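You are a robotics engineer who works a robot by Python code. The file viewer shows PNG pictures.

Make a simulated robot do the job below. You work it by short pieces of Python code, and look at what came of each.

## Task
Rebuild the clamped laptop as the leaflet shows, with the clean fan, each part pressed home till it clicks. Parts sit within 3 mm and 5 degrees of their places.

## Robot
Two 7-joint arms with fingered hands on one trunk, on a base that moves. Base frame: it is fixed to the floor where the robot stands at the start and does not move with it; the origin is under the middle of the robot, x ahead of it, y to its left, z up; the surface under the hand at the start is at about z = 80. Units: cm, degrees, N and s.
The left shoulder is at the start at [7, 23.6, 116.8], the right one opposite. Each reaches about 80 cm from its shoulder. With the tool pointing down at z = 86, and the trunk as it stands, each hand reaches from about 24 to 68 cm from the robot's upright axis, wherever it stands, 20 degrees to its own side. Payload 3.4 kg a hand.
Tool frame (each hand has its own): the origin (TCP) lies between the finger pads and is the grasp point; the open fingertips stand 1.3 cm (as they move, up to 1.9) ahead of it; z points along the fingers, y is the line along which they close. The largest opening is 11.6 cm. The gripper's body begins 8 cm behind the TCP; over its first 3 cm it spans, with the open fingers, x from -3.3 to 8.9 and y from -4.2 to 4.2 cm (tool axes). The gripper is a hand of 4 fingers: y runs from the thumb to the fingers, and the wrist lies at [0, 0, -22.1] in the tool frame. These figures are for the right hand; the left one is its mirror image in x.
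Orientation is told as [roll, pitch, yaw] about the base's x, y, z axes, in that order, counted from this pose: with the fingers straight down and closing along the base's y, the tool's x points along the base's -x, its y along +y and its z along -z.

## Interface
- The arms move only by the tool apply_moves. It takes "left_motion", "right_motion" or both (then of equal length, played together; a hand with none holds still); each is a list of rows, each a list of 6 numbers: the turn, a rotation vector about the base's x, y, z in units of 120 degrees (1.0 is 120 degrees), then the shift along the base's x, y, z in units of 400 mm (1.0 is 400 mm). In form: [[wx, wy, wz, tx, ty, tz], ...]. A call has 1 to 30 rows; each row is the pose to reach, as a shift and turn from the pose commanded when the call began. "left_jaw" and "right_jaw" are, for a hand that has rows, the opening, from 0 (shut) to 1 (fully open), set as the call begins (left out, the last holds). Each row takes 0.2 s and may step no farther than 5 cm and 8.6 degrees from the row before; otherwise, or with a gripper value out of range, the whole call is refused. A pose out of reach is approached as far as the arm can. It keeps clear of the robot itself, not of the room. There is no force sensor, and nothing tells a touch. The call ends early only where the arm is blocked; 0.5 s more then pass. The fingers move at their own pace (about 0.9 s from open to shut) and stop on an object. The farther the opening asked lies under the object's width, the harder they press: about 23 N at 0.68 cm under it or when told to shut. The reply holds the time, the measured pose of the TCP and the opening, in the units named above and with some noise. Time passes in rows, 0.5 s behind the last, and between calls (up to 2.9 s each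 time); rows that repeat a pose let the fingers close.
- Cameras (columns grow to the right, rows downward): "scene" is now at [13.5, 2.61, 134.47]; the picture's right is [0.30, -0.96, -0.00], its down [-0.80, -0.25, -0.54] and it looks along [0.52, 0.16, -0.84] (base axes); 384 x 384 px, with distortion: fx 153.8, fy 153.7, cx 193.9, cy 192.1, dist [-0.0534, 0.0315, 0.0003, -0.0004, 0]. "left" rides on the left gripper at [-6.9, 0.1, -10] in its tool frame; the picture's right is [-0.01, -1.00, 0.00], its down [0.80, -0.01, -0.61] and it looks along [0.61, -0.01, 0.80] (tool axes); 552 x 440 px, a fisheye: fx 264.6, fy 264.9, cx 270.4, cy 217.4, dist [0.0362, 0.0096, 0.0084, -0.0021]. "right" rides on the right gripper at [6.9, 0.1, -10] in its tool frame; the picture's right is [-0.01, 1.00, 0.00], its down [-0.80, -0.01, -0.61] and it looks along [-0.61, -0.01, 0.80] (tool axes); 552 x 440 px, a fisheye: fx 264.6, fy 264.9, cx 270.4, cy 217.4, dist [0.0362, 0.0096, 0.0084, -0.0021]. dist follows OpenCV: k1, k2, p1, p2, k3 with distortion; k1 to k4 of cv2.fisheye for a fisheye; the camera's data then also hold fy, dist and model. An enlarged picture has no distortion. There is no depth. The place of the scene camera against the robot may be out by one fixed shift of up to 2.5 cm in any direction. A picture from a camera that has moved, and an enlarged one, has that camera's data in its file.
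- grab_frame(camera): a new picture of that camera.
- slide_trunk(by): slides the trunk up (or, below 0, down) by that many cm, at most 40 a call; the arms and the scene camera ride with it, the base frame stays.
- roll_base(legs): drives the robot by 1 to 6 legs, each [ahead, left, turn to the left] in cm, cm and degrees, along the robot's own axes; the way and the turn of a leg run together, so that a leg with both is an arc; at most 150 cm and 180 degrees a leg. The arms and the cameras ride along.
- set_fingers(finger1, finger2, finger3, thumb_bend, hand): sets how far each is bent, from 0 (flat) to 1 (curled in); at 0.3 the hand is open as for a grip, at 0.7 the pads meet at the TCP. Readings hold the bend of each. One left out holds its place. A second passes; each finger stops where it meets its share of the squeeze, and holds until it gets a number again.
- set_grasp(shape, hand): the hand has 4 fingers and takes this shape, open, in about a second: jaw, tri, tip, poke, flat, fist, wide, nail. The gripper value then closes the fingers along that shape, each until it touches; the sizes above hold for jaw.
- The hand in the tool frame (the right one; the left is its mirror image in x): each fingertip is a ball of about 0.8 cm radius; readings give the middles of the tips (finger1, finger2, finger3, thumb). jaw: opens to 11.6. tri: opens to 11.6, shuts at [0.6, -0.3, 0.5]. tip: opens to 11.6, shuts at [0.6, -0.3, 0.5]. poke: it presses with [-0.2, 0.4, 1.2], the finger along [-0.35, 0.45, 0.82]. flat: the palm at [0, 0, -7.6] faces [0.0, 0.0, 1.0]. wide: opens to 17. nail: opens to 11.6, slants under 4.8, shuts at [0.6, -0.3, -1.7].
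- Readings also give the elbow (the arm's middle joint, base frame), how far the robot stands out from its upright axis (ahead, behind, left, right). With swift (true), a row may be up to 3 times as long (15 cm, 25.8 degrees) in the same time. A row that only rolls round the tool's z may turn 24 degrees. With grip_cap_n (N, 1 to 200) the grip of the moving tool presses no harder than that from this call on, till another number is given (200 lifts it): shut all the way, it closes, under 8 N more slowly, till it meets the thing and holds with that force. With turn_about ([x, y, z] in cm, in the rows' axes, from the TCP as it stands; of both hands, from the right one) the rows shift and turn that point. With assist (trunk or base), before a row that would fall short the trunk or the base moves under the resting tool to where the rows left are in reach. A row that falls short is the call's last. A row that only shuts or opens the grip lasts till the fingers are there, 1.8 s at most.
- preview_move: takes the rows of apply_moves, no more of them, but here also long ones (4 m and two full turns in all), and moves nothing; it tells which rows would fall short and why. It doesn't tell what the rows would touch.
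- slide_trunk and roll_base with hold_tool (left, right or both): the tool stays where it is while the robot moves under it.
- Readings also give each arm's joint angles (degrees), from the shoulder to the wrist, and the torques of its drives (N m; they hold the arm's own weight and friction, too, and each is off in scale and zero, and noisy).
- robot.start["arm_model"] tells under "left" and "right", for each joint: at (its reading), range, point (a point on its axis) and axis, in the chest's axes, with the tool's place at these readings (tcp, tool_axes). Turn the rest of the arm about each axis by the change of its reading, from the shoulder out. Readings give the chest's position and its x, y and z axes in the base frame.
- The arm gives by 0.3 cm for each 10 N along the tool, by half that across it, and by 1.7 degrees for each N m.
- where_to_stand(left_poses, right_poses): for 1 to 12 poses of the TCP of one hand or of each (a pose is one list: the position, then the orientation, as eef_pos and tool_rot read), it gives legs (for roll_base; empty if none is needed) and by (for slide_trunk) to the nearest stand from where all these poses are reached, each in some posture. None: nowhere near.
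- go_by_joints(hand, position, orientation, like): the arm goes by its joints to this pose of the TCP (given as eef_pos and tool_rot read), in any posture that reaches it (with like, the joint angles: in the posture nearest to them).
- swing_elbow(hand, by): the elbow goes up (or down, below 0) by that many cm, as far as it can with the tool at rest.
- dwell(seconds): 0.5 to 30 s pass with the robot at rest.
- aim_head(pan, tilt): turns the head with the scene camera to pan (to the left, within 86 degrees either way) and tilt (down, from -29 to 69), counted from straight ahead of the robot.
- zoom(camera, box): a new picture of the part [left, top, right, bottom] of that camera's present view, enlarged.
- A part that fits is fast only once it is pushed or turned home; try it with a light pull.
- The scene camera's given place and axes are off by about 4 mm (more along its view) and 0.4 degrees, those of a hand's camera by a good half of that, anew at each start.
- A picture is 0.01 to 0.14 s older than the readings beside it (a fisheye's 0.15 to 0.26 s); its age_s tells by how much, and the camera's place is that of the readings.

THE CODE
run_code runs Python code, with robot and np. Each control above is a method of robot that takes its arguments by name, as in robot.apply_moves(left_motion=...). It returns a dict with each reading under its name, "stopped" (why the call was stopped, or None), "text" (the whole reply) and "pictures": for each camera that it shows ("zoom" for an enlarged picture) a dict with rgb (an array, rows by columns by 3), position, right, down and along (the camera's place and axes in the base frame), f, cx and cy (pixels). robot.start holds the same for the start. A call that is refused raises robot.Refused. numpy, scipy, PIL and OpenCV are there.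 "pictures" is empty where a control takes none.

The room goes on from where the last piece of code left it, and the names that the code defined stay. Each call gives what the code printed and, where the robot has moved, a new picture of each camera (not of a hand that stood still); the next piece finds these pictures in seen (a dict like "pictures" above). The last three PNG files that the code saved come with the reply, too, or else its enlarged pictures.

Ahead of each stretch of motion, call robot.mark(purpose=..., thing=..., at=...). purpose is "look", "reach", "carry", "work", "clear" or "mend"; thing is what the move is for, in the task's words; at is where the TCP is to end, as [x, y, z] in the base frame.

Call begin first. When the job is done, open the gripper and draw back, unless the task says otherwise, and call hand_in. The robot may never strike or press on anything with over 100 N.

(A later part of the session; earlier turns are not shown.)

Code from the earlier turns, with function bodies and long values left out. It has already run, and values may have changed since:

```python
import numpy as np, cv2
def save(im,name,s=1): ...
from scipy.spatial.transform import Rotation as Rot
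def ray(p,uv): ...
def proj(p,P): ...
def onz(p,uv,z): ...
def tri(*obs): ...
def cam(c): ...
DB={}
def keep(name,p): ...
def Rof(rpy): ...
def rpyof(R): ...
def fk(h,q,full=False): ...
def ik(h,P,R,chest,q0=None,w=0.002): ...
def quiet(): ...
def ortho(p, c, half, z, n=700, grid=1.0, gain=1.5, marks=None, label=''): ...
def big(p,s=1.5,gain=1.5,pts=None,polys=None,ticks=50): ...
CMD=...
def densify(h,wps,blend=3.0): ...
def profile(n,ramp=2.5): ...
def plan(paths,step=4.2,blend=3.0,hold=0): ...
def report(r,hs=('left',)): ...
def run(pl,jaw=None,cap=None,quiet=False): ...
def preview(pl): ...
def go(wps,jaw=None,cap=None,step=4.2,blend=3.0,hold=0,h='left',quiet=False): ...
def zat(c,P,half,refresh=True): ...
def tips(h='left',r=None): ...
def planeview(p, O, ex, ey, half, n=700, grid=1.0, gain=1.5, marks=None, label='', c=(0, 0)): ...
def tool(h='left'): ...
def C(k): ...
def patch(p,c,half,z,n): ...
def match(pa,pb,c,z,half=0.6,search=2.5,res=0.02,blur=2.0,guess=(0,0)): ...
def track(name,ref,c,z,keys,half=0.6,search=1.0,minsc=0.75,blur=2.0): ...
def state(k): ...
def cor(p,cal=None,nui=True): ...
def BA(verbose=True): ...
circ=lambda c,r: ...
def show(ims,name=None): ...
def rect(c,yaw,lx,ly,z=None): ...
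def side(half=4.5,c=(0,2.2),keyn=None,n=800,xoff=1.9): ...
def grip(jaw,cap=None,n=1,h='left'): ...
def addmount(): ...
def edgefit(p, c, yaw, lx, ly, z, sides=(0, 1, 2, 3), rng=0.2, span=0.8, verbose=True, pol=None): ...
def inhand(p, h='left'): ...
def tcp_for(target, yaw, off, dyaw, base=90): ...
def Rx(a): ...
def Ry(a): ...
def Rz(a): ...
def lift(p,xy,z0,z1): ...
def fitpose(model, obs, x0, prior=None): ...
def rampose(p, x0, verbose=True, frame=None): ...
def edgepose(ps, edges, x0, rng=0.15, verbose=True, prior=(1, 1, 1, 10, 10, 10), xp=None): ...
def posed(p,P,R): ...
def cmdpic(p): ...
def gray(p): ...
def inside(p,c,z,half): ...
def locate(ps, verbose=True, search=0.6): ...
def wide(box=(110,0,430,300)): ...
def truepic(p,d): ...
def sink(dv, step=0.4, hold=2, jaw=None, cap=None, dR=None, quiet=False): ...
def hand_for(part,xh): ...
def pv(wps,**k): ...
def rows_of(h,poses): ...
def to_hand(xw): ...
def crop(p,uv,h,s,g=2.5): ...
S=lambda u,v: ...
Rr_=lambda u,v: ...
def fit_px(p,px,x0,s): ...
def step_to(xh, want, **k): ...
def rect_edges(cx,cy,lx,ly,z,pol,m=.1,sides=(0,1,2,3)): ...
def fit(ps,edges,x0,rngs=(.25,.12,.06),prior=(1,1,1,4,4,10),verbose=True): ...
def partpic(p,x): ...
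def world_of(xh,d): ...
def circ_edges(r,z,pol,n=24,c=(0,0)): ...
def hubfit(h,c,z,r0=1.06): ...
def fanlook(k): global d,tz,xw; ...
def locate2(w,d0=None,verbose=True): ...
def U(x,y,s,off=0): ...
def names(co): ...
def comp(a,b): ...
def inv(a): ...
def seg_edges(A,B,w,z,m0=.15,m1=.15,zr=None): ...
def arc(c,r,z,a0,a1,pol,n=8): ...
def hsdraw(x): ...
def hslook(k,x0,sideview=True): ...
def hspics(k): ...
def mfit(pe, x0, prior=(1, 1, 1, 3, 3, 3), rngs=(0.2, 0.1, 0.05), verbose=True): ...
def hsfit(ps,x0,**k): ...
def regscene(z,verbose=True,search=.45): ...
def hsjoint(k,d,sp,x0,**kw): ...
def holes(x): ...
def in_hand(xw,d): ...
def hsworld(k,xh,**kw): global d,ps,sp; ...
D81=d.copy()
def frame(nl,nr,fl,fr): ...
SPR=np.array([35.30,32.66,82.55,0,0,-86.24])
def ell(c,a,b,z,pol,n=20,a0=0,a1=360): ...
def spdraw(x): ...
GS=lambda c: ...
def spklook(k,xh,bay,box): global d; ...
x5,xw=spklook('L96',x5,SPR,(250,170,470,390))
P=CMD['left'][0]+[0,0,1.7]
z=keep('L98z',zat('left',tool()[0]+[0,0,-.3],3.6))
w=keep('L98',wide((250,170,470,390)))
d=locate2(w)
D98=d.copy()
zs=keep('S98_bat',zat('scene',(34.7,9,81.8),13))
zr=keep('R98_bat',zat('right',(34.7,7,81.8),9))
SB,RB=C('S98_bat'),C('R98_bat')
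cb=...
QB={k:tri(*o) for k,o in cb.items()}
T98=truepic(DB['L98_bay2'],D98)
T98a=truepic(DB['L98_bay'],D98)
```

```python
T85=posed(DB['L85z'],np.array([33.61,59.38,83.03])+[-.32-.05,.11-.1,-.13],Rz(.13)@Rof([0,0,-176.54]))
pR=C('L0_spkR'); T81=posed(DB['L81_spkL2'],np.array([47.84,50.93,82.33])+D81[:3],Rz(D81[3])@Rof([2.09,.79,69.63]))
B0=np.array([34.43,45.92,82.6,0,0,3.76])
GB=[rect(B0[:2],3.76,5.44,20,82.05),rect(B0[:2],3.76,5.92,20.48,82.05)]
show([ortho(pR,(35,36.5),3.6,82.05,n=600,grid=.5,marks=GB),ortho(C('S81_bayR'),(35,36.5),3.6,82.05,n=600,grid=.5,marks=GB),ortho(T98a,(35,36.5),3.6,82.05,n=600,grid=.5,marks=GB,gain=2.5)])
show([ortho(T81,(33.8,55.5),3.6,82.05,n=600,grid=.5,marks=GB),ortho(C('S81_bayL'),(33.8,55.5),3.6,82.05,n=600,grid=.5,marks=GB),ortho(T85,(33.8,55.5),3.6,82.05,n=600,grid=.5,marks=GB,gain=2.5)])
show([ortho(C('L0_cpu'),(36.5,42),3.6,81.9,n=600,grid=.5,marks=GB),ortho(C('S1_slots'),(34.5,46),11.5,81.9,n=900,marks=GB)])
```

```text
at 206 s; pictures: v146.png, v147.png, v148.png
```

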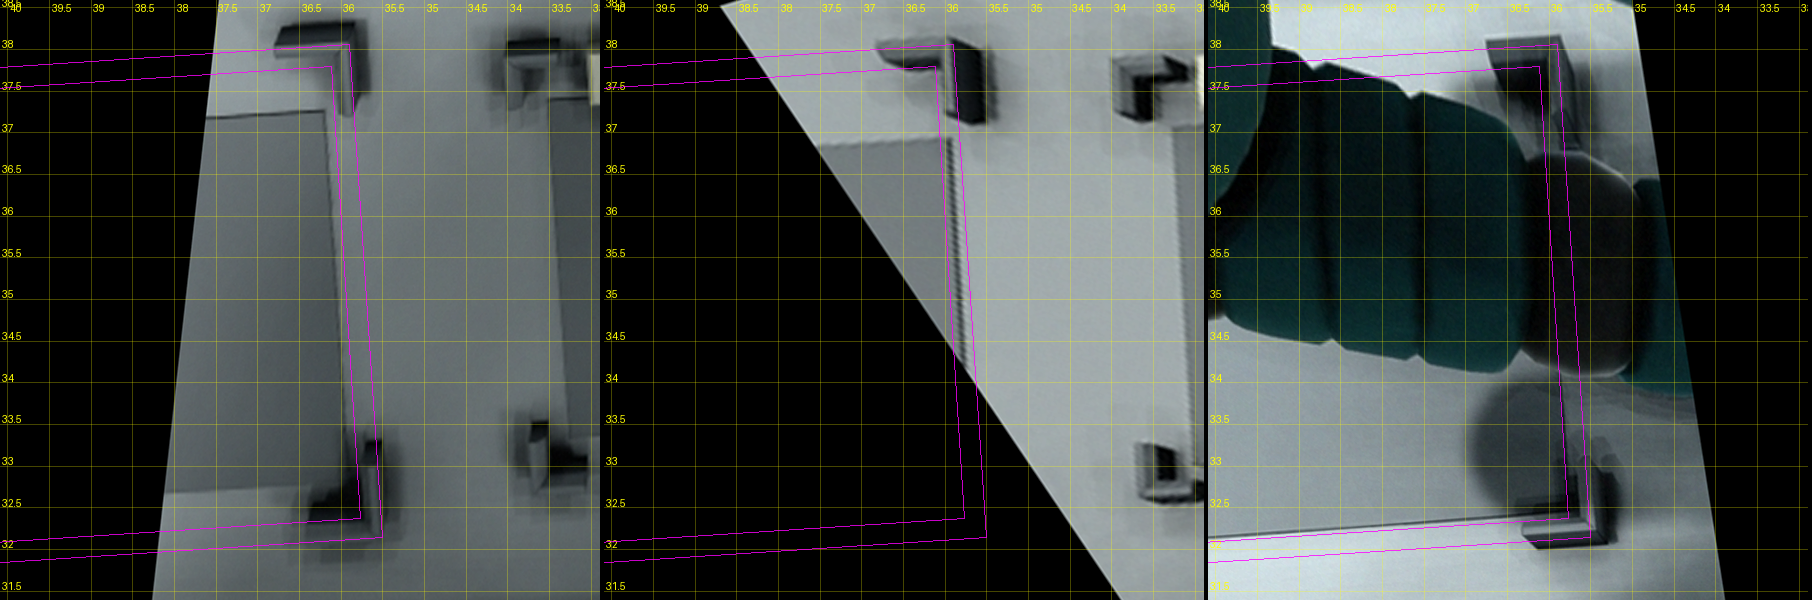

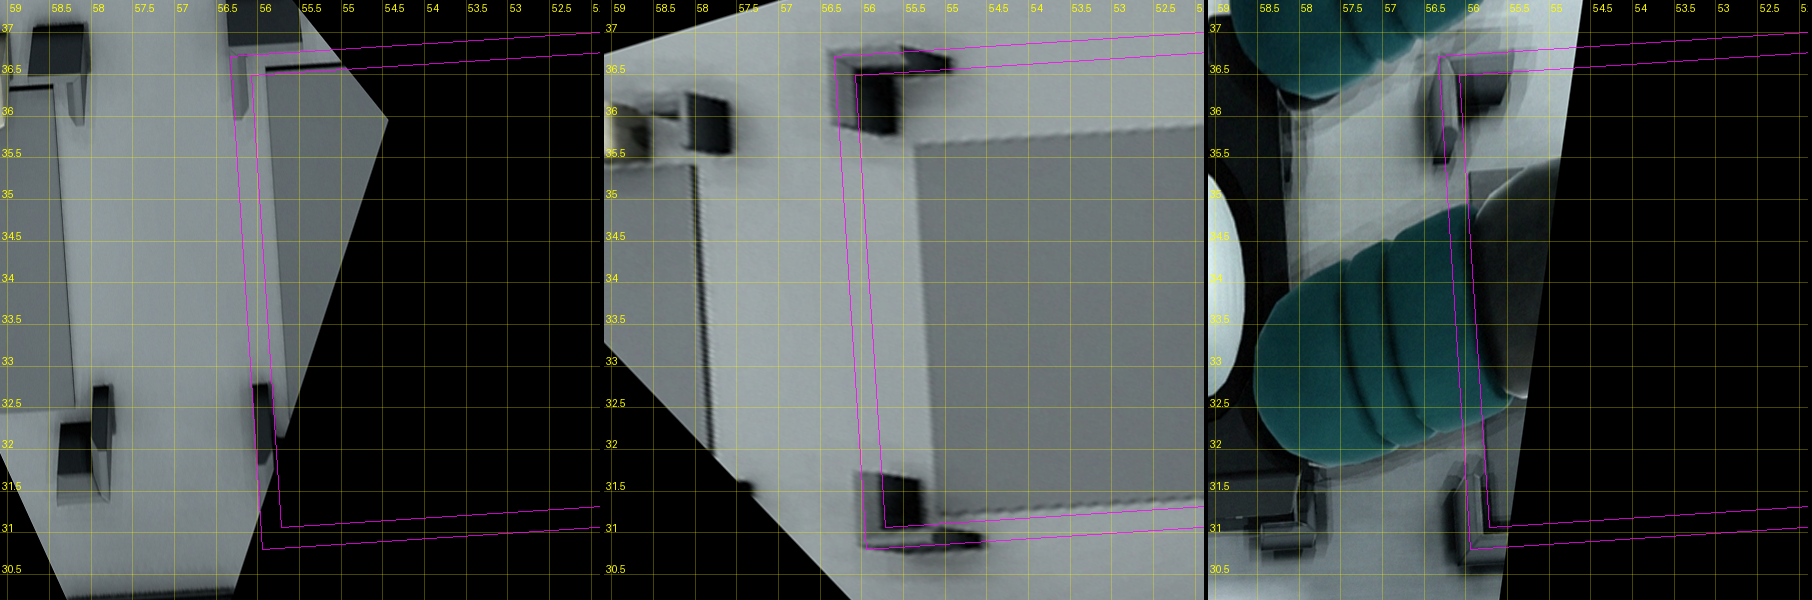

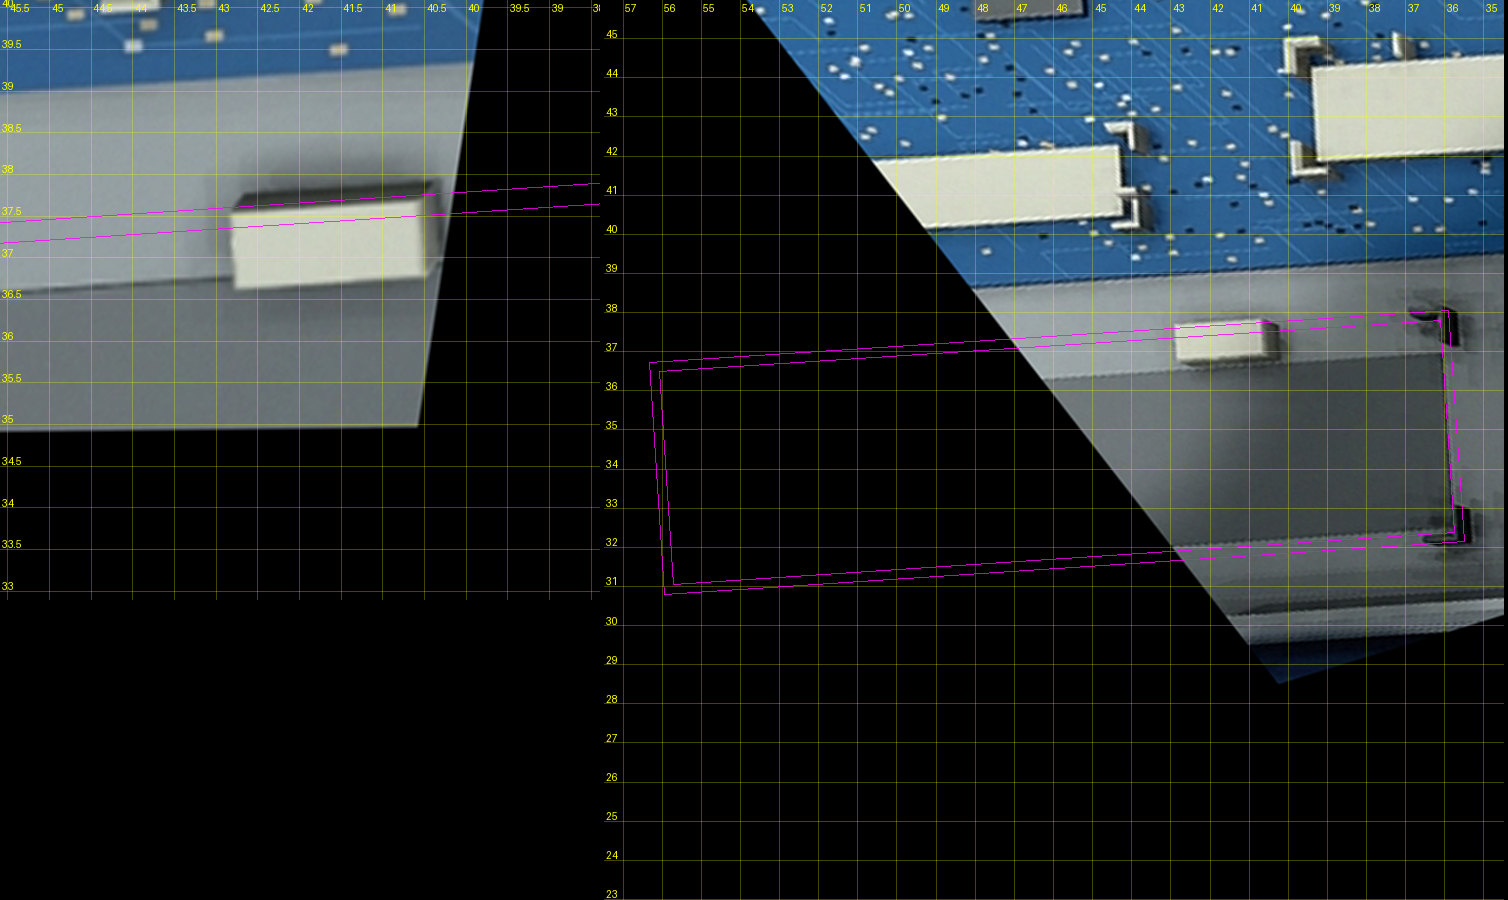

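```python
BAT=np.array([34.94,8.75,81.72,0,0,2.4]); BATT=np.array([34.44,45.93,82.6,0,0,3.76])
P,R=hand_for(BAT,np.array([-.12,0,.25-2.8,0,0,0])); P=P+[.1,.12,0]; print(P,rpyof(R))
P0=CMD['left'][0]
pl=plan({'left':[(P0+[2.6,.2,2.2],[0,0,178]),(np.array([39.8,26,86.]),[0,0,152]),(P+[.8,3,1.8],[0,0,98]),(P,R)]},step=4.2,blend=2.0,hold=3)
preview(pl); print(np.array([p[0] for p in pl['left']]))
```

```text
[35.16  8.88 84.27] [ 0.   0.  92.4]
18 rows: left hand would fall short: row 8, 9, 10, 11 (row 8: joint 4 at its end (1 is at the shoulder); short by 1.0 cm and 4.0 degrees; another posture of the arm reaches the last pose; with assist the robot looks for a place from which the rows are in reach)
left fingertips at the last pose, as now bent (base frame): [[34.3, 10.6, 86.1], [34.5, 6.8, 86.1], [35.7, 6.9, 86.1], [35.6, 10.6, 86.0]]
[[36.57 32.81 83.59]
 [38.19 32.49 84.94]
 [38.7  30.67 85.29]
 [39.14 28.8  85.58]
 [39.58 26.92 85.86]
 [39.54 25.06 86.  ]
 [39.04 23.22 86.01]
 [38.54 21.38 86.02]
 [38.04 19.54 86.03]
 [37.54 17.69 86.04]
 [37.04 15.85 86.05]
 [36.54 14.01 86.06]
 [36.02 12.1  85.98]
 [35.45  9.97 84.93]
 [35.16  8.88 84.27]
 [35.16  8.88 84.27]
 [35.16  8.88 84.27]
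 [35.16  8.88 84.27]]
at 206 s; pictures: scene
```

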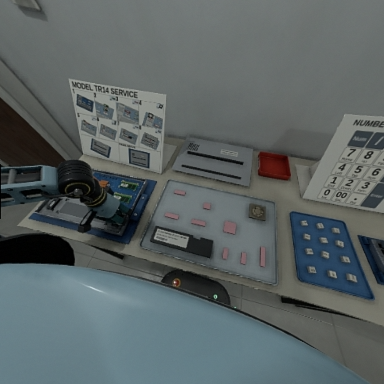

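```python
pl=plan({'left':[(P0+[2.6,.2,2.2],[0,0,178]),(np.array([40.5,27,85.4]),[0,0,155]),(np.array([40.3,19,85.4]),[0,0,127]),(P+[1.2,2.5,.8],[0,0,98]),(P,R)]},step=4.2,blend=2.0,hold=3)
pv=robot.preview_move(left_motion=rows_of('left',pl['left'])); print(pv['text'])
if 'every row is in reach' in pv['text']:
    robot.mark(purpose='reach',thing='battery',at=[float(v) for v in P])
    r=run(pl,{'left':4.95},cap=20)
    w=keep('L99',wide((130,0,410,330))); h=inhand(w); x0=to_hand(BAT)
    z=keep('L99z',zat('left',BAT[:3]+[0,2,0],5)); hz=inhand(z)
    show([big(w,1.3),ortho(partpic(h,x0),(0,0),11,0,n=900,gain=2)])
```

```text
every row is in reach
left fingertips at the last pose, as now bent (base frame): [[34.3, 10.6, 86.1], [34.5, 6.8, 86.1], [35.7, 6.9, 86.1], [35.6, 10.6, 86.0]]
left t 210.3 stopped None pos [34.96, 8.6, 84.29] rot [0.1, -0.4, 92.6] w 4.95 | err [-0.2  -0.28  0.02]
   tips [[-1.87, 3.03, -1.18], [1.91, 2.97, -1.15], [1.85, -2.88, -1.19], [-1.86, -2.93, -1.3]] bend [0.57, 0.57, 0.57, 0.48]
   q [82.9, 37.2, -108.8, 139.8, -111.5, 80.0, 108.0] tq [5.22, -0.55, 4.68, 1.35, -0.12, 0.04, 0.07]
at 210 s; pictures: scene, left, v149.png
```

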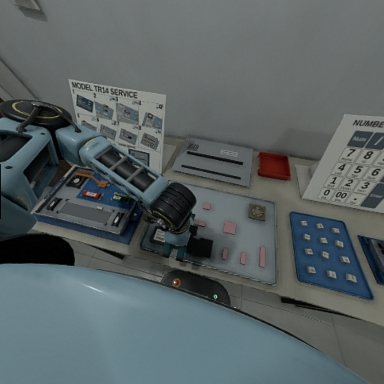

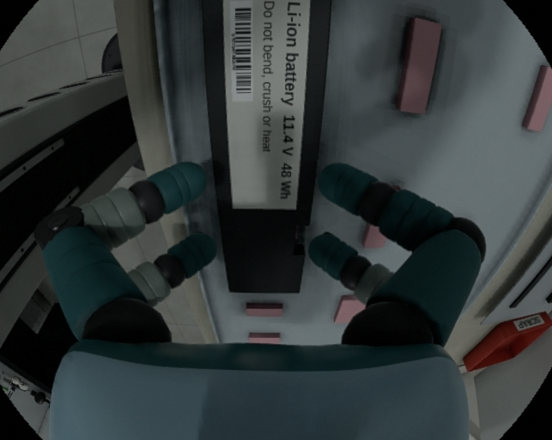

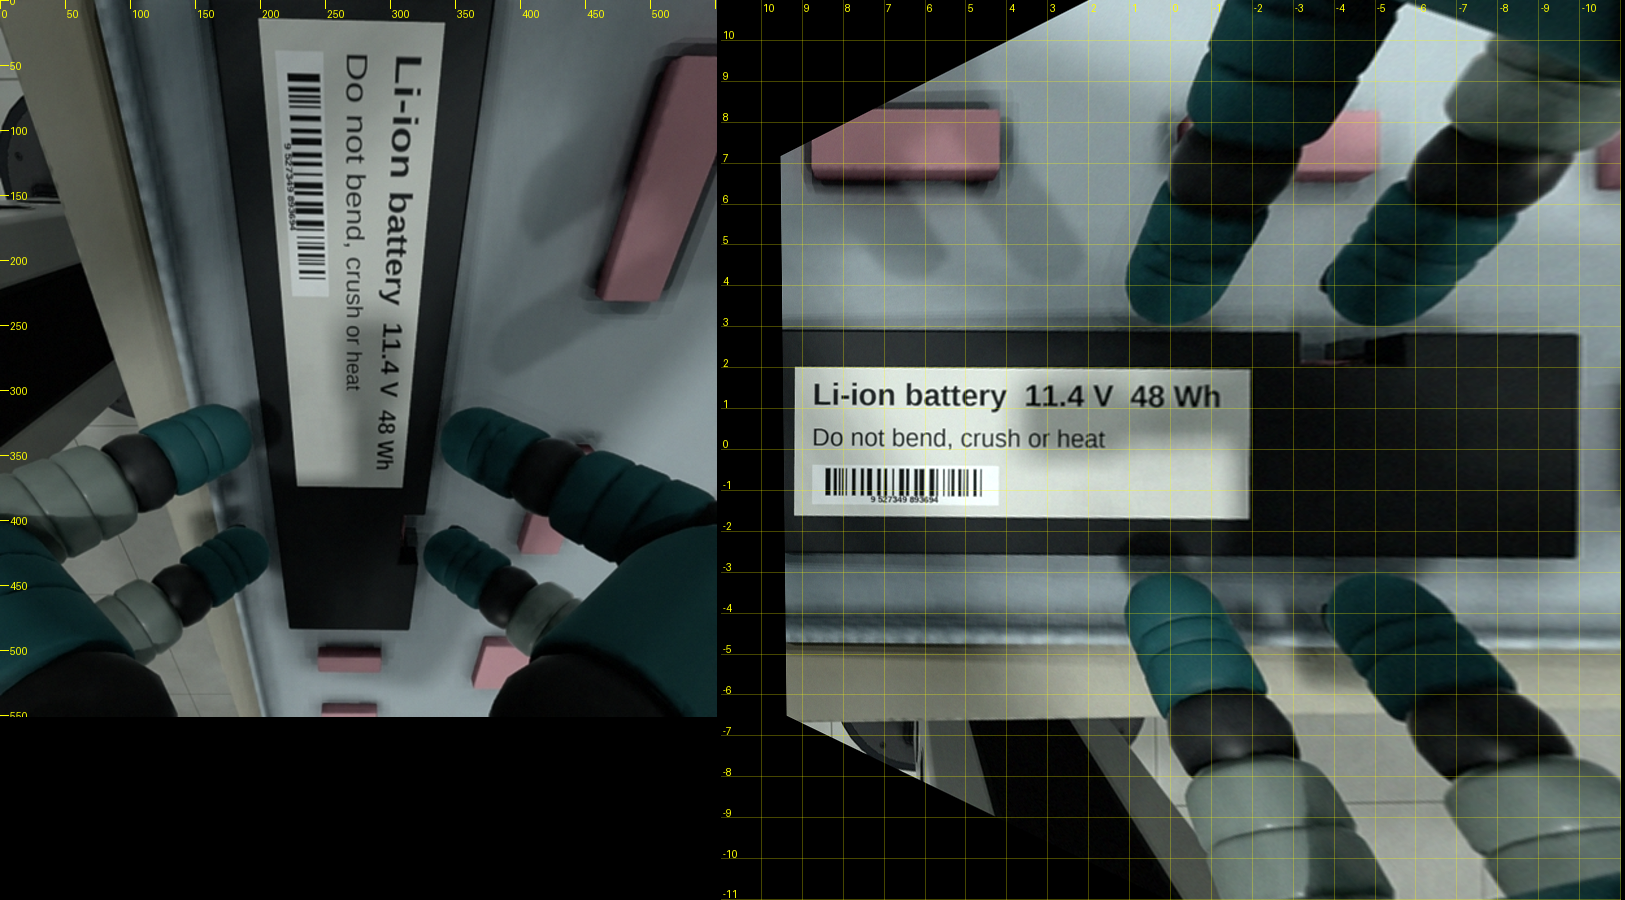

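```python
BLAB=rect_edges(0,3.56,3.65,11.13,0,1,m=.15)
BSIDE=[((2.72,3,-.02),(2.72,7,-.02),-1),((-2.72,7,-.02),(-2.72,3,-.02),-1),((2.72,-9.8,-.02),(2.72,-7.5,-.02),-1),((-2.72,-7.5,-.02),(-2.72,-9.8,-.02),-1),((-2.4,-10,-.02),(2.4,-10,-.02),-1)]
def batdraw(x):
    out=[rect((0,0),0,5.44,20,0),rect((0,3.56),0,3.65,11.13,0)]
    R=Rot.from_euler('xyz',x[3:],degrees=True); return [R.apply(np.array(o,float))+x[:3] for o in out]
x1=mfit([(h,BLAB+BSIDE)],comp(x0,np.array([.14,.08,0,0,0,-.3])),prior=(1,1,.5,1,1,3),rngs=(.15,.08,.05))
P,R=step_to(np.r_[x1[:3],0,0,x1[5]],np.array([-.11,0,.3,0,0,0.])); print(P,rpyof(R))
robot.mark(purpose='reach',thing='battery',at=[float(v) for v in P])
r=go([(P,R)],step=1.0,hold=3)
w=keep('L100',wide((130,0,410,330))); h=inhand(w)
x2=mfit([(h,BLAB+BSIDE)],np.array([-.11,0,.25,0,0,0.]),prior=(1,1,.5,1,1,3),rngs=(.25,.12,.08,.05))
show([big(h,1.3,gain=2,polys=batdraw(x2)),side(half=4.5,c=(0,1.0),keyn='R100',n=720)])
```

```text
pose [-0.07 -0.03 -2.52 -0.21  0.25 -0.37] n [455] median mm 0.06 inl 1.00
[35.2   8.85 81.45] [ 0.    0.   92.03]
left t 211.8 stopped None pos [35.11, 8.69, 81.58] rot [0.3, -0.2, 92.1] w 4.96 | err [-0.09 -0.16  0.13]
   tips [[-1.87, 3.03, -1.18], [1.91, 2.97, -1.15], [1.93, -3.03, -1.27], [-1.86, -2.93, -1.3]] bend [0.57, 0.57, 0.57, 0.48]
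   q [79.8, 36.6, -112.0, 137.0, -116.4, 77.8, 107.0] tq [5.34, -0.61, 4.38, 0.96, -0.1, 0.13, 0.04]
pose [-0.13 -0.06  0.24 -0.23 -0.12  0.07] n [418] median mm 0.10 inl 1.00
at 212 s; pictures: scene, left, v150.png
```

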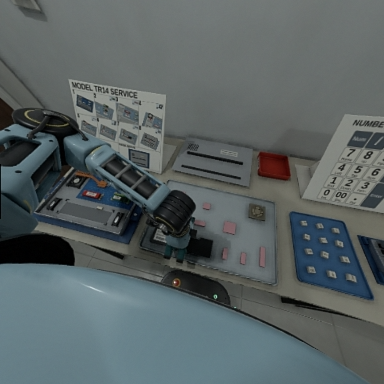

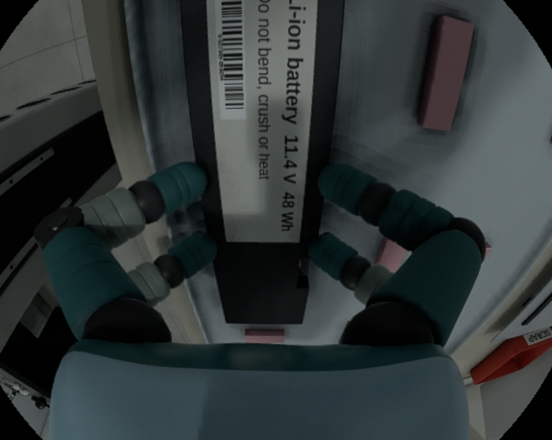

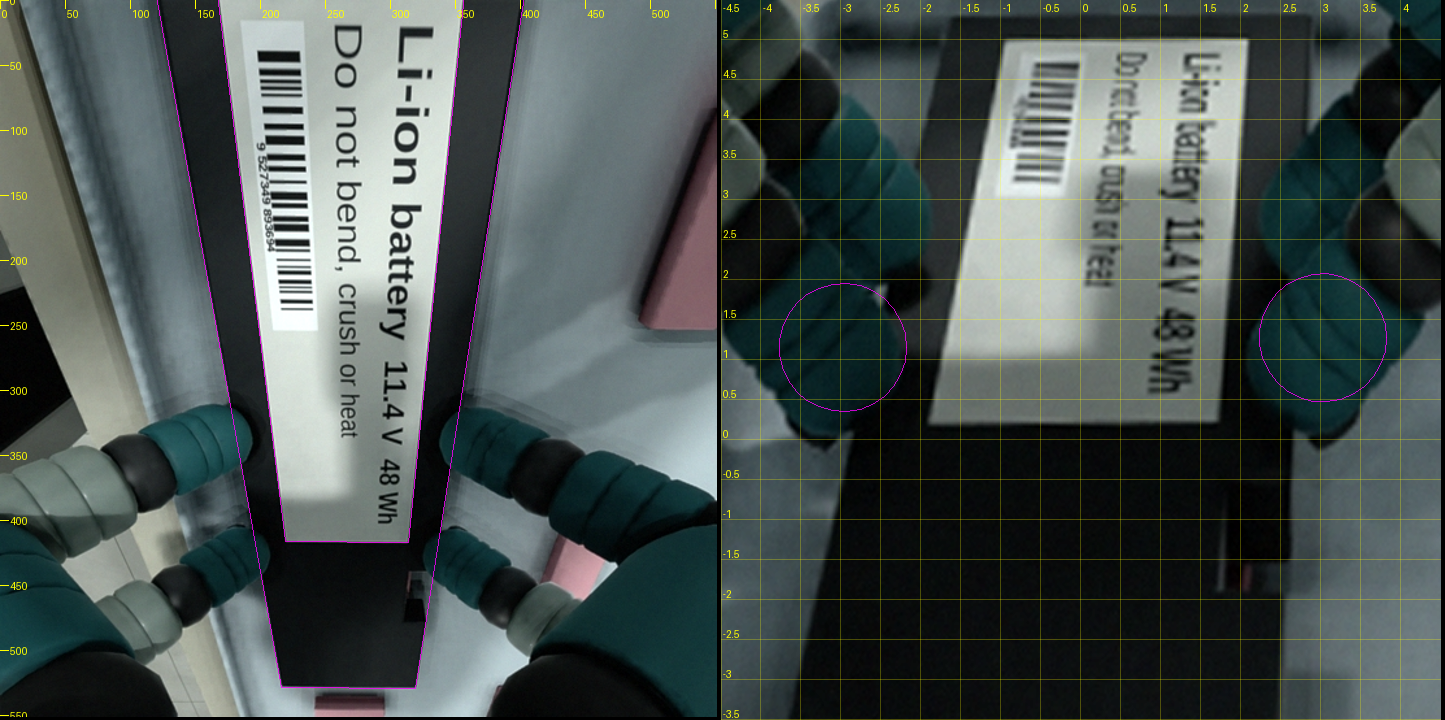

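```python
r=sink([0,0,-.25],step=.25,hold=0,quiet=True)
r=sink([0,0,-.25],step=.15,hold=2,jaw=0,cap=10)
w=keep('L101',wide((130,0,410,330))); h=inhand(w)
x3=mfit([(h,BLAB+BSIDE)],x2+[0,0,.25,0,0,0],prior=(1,1,.5,1,1,3),rngs=(.2,.12,.08,.05))
show([big(h,1.3,gain=2,polys=batdraw(x3)),side(half=4.5,c=(0,1.0),keyn='R101',n=720)])
```

```text
left t 213.1 stopped None pos [35.09, 8.64, 81.51] rot [0.4, -0.1, 92.1] w 4.5 | err [-0.11 -0.21  0.56]
   tips [[-1.9, 2.79, -1.45], [1.88, 2.88, -1.34], [1.81, -2.75, -1.48], [-1.91, -2.85, -1.47]] bend [0.58, 0.58, 0.59, 0.48]
   q [79.6, 36.5, -112.0, 136.6, -116.4, 77.5, 106.6] tq [4.23, -0.62, 2.22, -0.85, -0.34, -0.18, 0.02]
pose [-0.14 -0.04  0.38 -0.19 -0.43  0.11] n [417] median mm 0.10 inl 1.00
at 213 s; pictures: scene, left, v151.png
```

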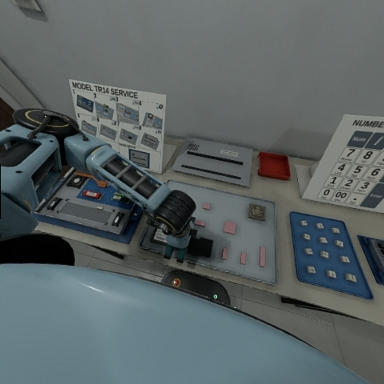

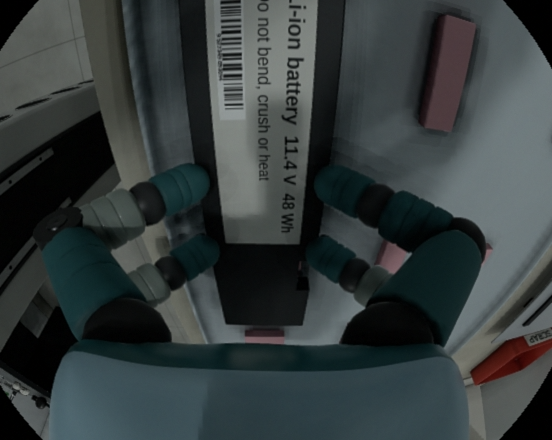

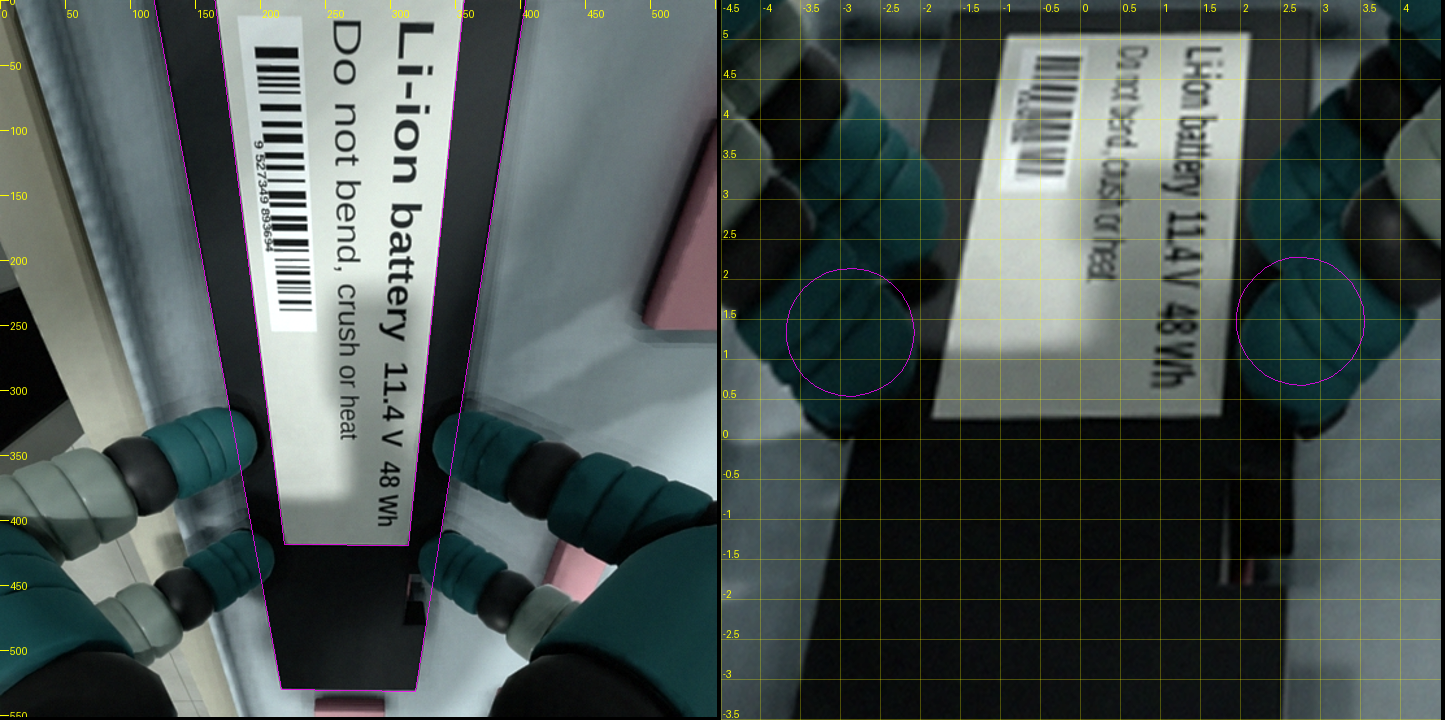

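```python
robot.mark(purpose='carry',thing='battery',at=[34.55,45.95,82.3])
Pc,Rc=CMD['left']
r=run({'left':[(Pc+[0,0,z_],Rc) for z_ in(.2,.32,.4,.7,1.2,1.7,1.9,1.9,1.9)]})
w=keep('L102',wide((130,0,410,330))); h=inhand(w)
x4=mfit([(h,BLAB+BSIDE)],x3,prior=(1,1,.5,3,3,3),rngs=(.2,.12,.08,.05))
show([big(h,1.3,gain=2,polys=batdraw(x4)),side(half=4.5,c=(0,1.0),keyn='R102',n=720)])
```

```text
left t 215.1 stopped None pos [35.19, 8.7, 82.92] rot [0.3, -0.2, 92.1] w 4.52 | err [-0.01 -0.15  0.07]
   tips [[-1.9, 2.79, -1.45], [1.88, 2.88, -1.34], [1.81, -2.75, -1.48], [-1.91, -2.85, -1.47]] bend [0.58, 0.58, 0.59, 0.48]
   q [81.0, 37.0, -110.1, 138.3, -114.0, 79.2, 107.0] tq [6.45, -0.47, 5.92, 1.61, -0.05, 0.08, 0.1]
pose [-0.14 -0.04  0.37 -0.14 -0.47  0.11] n [417] median mm 0.10 inl 1.00
at 215 s; pictures: scene, left, v152.png
```

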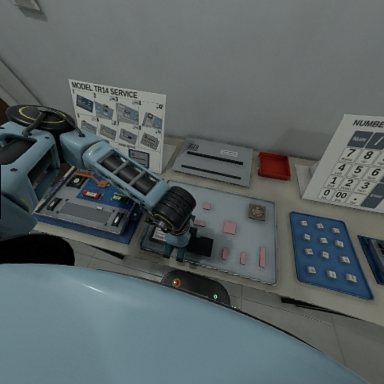

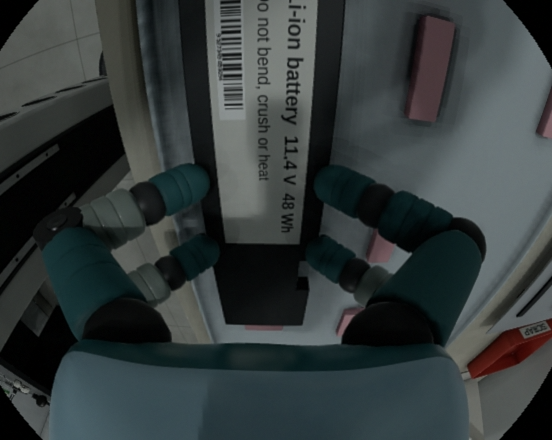

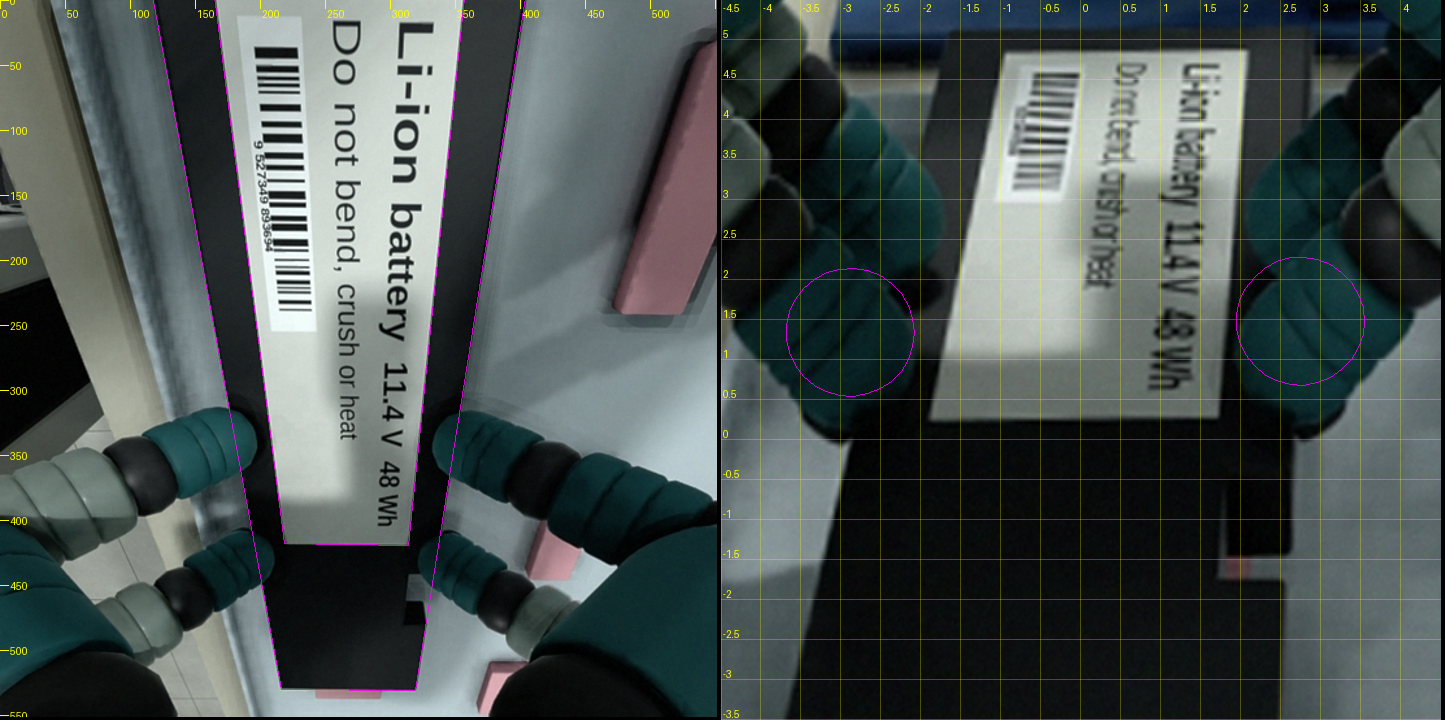

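```python
xh=np.r_[x4[:3],0,0,x4[5]]
P,R=hand_for(BATT+[0,0,1.0,0,0,0],xh); P=P+[.15,.05,0]; print(P,rpyof(R))
P0=CMD['left'][0]
pl=plan({'left':[(P0+[1.5,2.5,2.1],None),(np.array([40.4,19,85.3]),None),(np.array([40.4,28,85.3]),None),(P+[.8,-3,1.8],R),(P,R)]},step=3.2,blend=3.0,hold=3)
pv=robot.preview_move(left_motion=rows_of('left',pl['left'])); print(pv['text']); print(np.array([p[0] for p in pl['left']]))
if 'every row is in reach' in pv['text']:
    robot.mark(purpose='carry',thing='battery',at=[float(v) for v in P])
    r=run(pl)
    def batlook(k,x):
        global d
        w=keep(k,wide((130,0,410,330))); h=inhand(w)
        xn=mfit([(h,BLAB+BSIDE[:2]+BSIDE[4:])],x,prior=(1,1,.5,3,3,3),rngs=(.15,.08,.05))
        w2=keep(k+'w',wide((300,0,552,300))); d=locate2(w2); xw=world_of(xn,d); print('battery',xw,'off',xw-BATT)
        zs=keep('S'+k[1:],zat('scene',(34.4,46,82),13))
        return xn,xw,w,zs
    x5,xw,w,zs=batlook('L103',x4)
    show([big(truepic(w,d),1.3,gain=2,polys=batdraw(xw)+GB),big(cor(zs),1.9,gain=2,polys=batdraw(xw)+GB)])
```

```text
[34.73 46.03 83.23] [ 0.    0.   93.65]
every row is in reach
left fingertips at the last pose, as now bent (base frame): [[31.7, 47.6, 84.7], [32.0, 43.8, 84.7], [37.5, 44.2, 84.7], [37.3, 48.0, 84.8]]
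[[35.61  9.54 83.43]
 [36.55 11.15 84.58]
 [37.88 13.8  85.06]
 [39.23 16.58 85.19]
 [40.16 19.46 85.28]
 [40.4  22.5  85.3 ]
 [40.39 25.6  85.3 ]
 [40.05 28.64 85.28]
 [39.23 31.6  85.24]
 [38.28 34.55 85.18]
 [37.32 37.49 85.13]
 [36.37 40.44 85.08]
 [35.47 43.31 84.71]
 [34.95 45.2  83.73]
 [34.73 46.03 83.23]
 [34.73 46.03 83.23]
 [34.73 46.03 83.23]
 [34.73 46.03 83.23]]
left t 219.5 stopped None pos [34.63, 45.76, 83.28] rot [0.0, -0.2, 93.4] w 4.49 | err [-0.1  -0.27  0.05]
   tips [[-1.9, 2.79, -1.45], [1.88, 2.88, -1.34], [1.81, -2.75, -1.48], [-1.91, -2.85, -1.47]] bend [0.58, 0.58, 0.59, 0.48]
   q [90.3, 119.4, -114.2, 128.4, -105.8, 71.6, 15.1] tq [0.39, -2.05, 6.35, 0.51, -0.14, 0.01, 0.12]
pose [-0.13 -0.07  0.34  0.12 -0.06  0.08] n [333] median mm 0.09 inl 1.00
TCP true-cmd [-0.05  0.39  0.01] yaw -0.22 n 40 inl 36
  total [-0.24  0.07 -0.04 -0.22]
battery [34.36 46.03 83.53  0.12 -0.06  3.51] off [-0.08  0.1   0.93  0.12 -0.06 -0.25]
at 219 s; pictures: scene, left, v153.png
```

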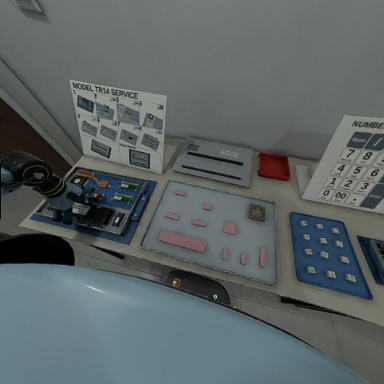

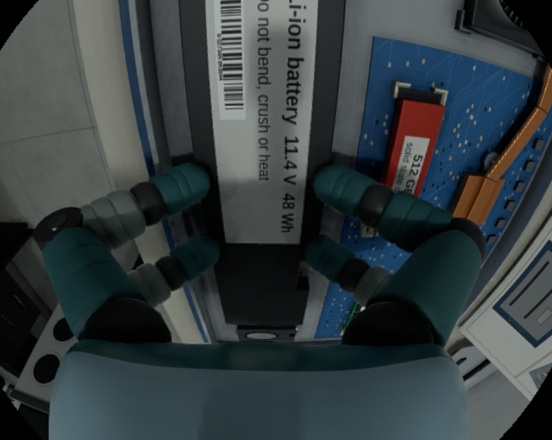

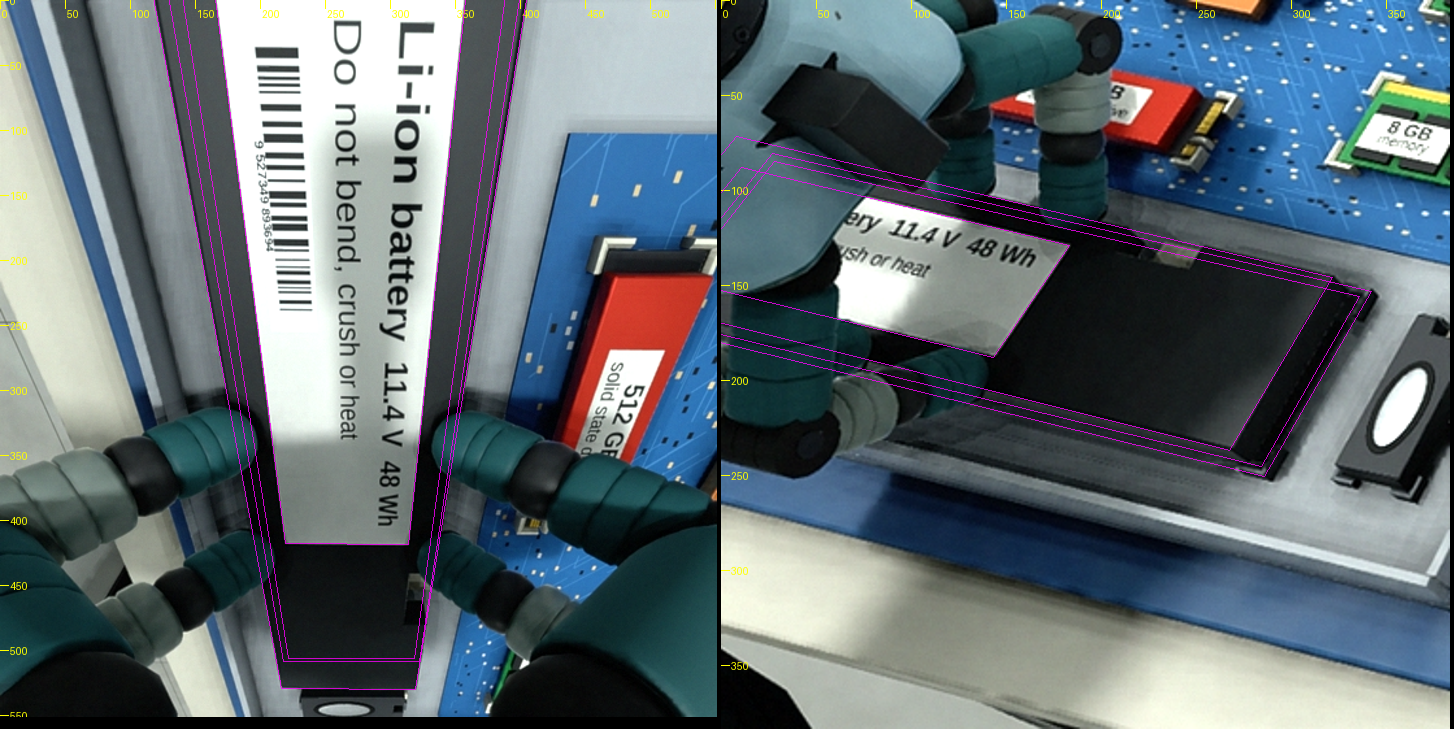

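```python
Pc,Rc=CMD['left']
r=go([(Pc+[.08,-.1,-.38],Rz(.25)@Rc)],step=.3,hold=3)
x5,xw,w,zs=batlook('L104',x5)
z2=keep('S104e',zat('scene',(35.5,37,82.2),5)); sp=regscene(keep('S104b',zat('scene',(42,40,82),6,refresh=False))); sh=sp['position']-C('S104b')['position']
se=dict(cor(z2)); se['position']=se['position']+sh
def batdraw2(x):
    R=Rot.from_euler('xyz',x[3:],degrees=True); return batdraw(x)+[R.apply(np.array(rect((0,0),0,5.44,20,-1.04)))+x[:3]]
show([big(se,2.2,gain=3,polys=batdraw2(xw)),big(se,2.2,gain=3)])
```

```text
left t 220.5 stopped None pos [34.66, 45.73, 82.94] rot [0.2, -0.3, 94.0] w 4.49 | err [-0.15 -0.2   0.09]
   tips [[-1.9, 2.79, -1.45], [1.88, 2.88, -1.34], [1.81, -2.75, -1.48], [-1.91, -2.85, -1.47]] bend [0.58, 0.58, 0.59, 0.48]
   q [90.2, 118.7, -114.8, 128.1, -106.0, 71.0, 16.1] tq [0.79, -1.39, 6.62, 0.66, -0.1, 0.05, 0.05]
pose [-0.13 -0.09  0.33  0.37 -0.17  0.07] n [339] median mm 0.10 inl 1.00
TCP true-cmd [0.08 0.16 0.  ] yaw 0.01 n 41 inl 38
  total [-0.17 -0.09 -0.01  0.01]
battery [34.51 45.75 83.17  0.37 -0.17  3.98] off [ 0.07 -0.18  0.57  0.37 -0.17  0.22]
scene shift [-0.    0.02  0.  ] n 26 25
at 221 s; pictures: scene, left, v154.png
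```

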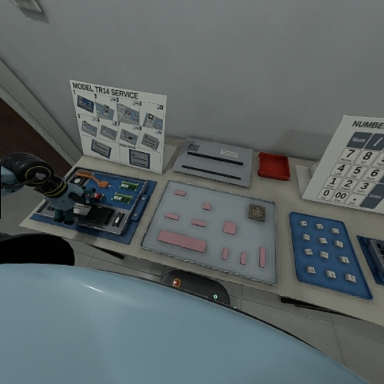

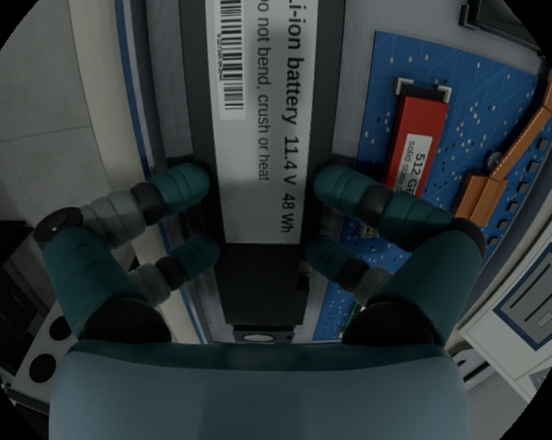

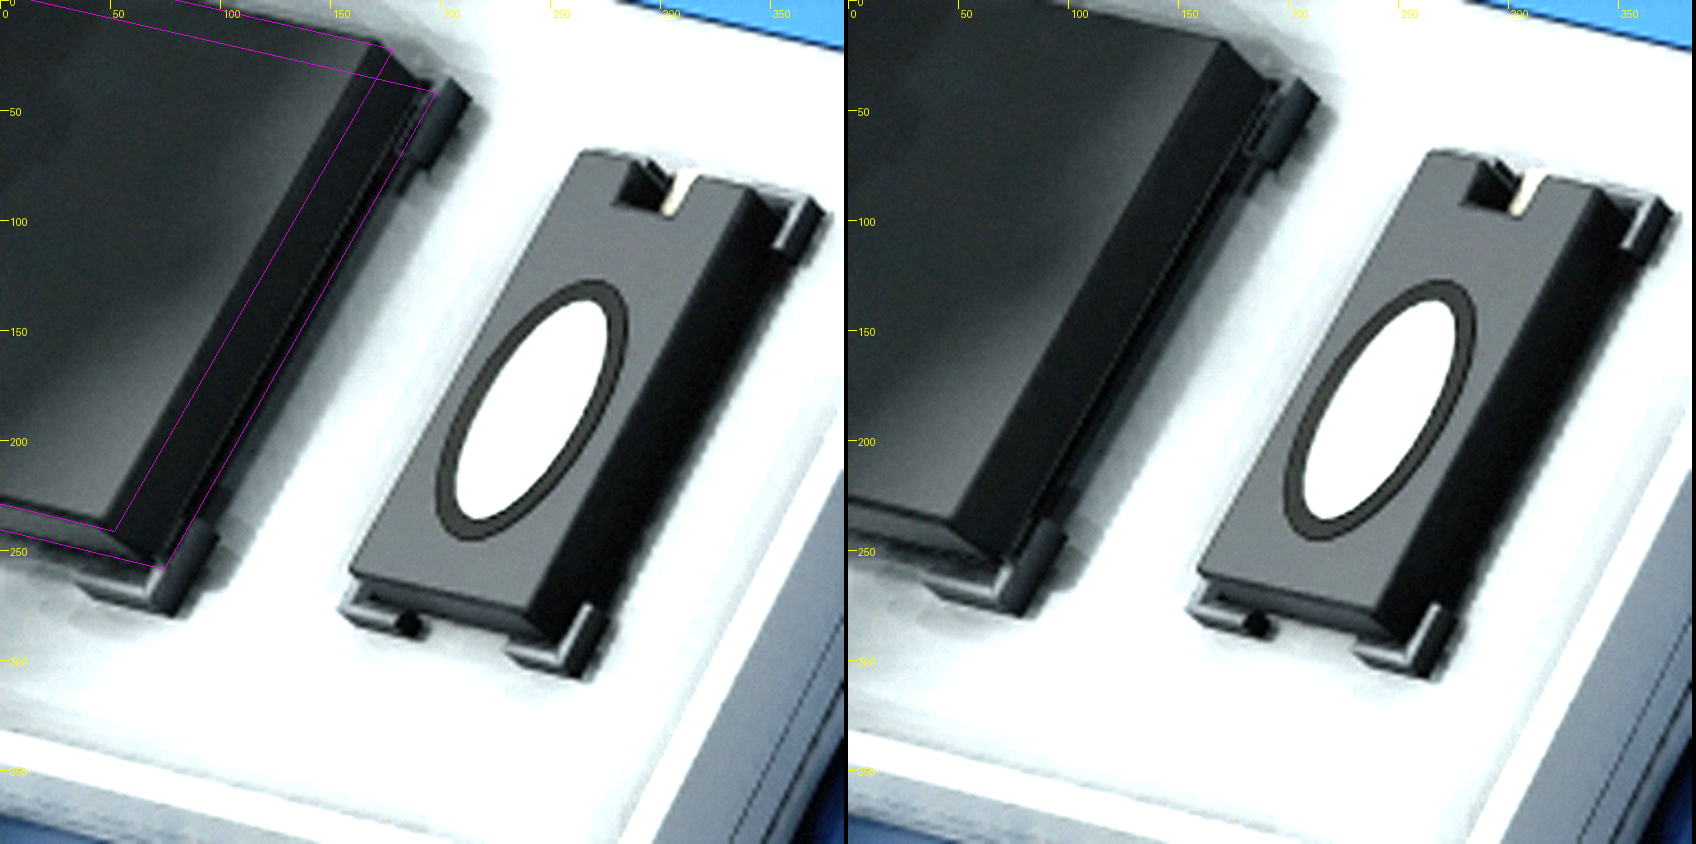

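```python
Pc,Rc=CMD['left']
r=go([(Pc+[-.04,.07,-.6],Rz(-.12)@Rc)],step=.25,hold=2)
x5,xw,w,zs=batlook('L105',x5)
def sceneend(k):
    z2=keep(k+'e',zat('scene',(35.5,37,82.2),5)); sp=regscene(keep(k+'b',zat('scene',(42,40,82),6,refresh=False))); sh=sp['position']-C(k+'b')['position']
    se=dict(cor(z2)); se['position']=se['position']+sh; return se
se=sceneend('S105')
show([big(se,2.2,gain=3,polys=batdraw(BATT)),big(truepic(w,d),1.3,gain=2,polys=GB)])
```

```text
left t 221.9 stopped None pos [34.64, 45.91, 82.31] rot [0.2, -0.3, 93.8] w 4.48 | err [-0.13 -0.09  0.06]
   tips [[-1.9, 2.79, -1.45], [1.88, 2.88, -1.34], [1.81, -2.75, -1.48], [-1.91, -2.85, -1.47]] bend [0.58, 0.58, 0.59, 0.48]
   q [89.8, 118.1, -115.5, 127.3, -106.4, 70.0, 16.0] tq [0.1, -1.82, 5.58, 0.48, -0.12, 0.05, 0.12]
pose [-0.12 -0.07  0.33 -0.03 -0.27  0.05] n [330] median mm 0.10 inl 1.00
TCP true-cmd [0.05 0.08 0.15] yaw 0.21 n 40 inl 37
  total [-0.18 -0.06  0.11  0.21]
battery [34.47 45.86 82.69 -0.03 -0.27  4.04] off [ 0.03 -0.07  0.09 -0.03 -0.27  0.28]
scene shift [-0.    0.01  0.  ] n 26 25
at 222 s; pictures: scene, left, v155.png
```

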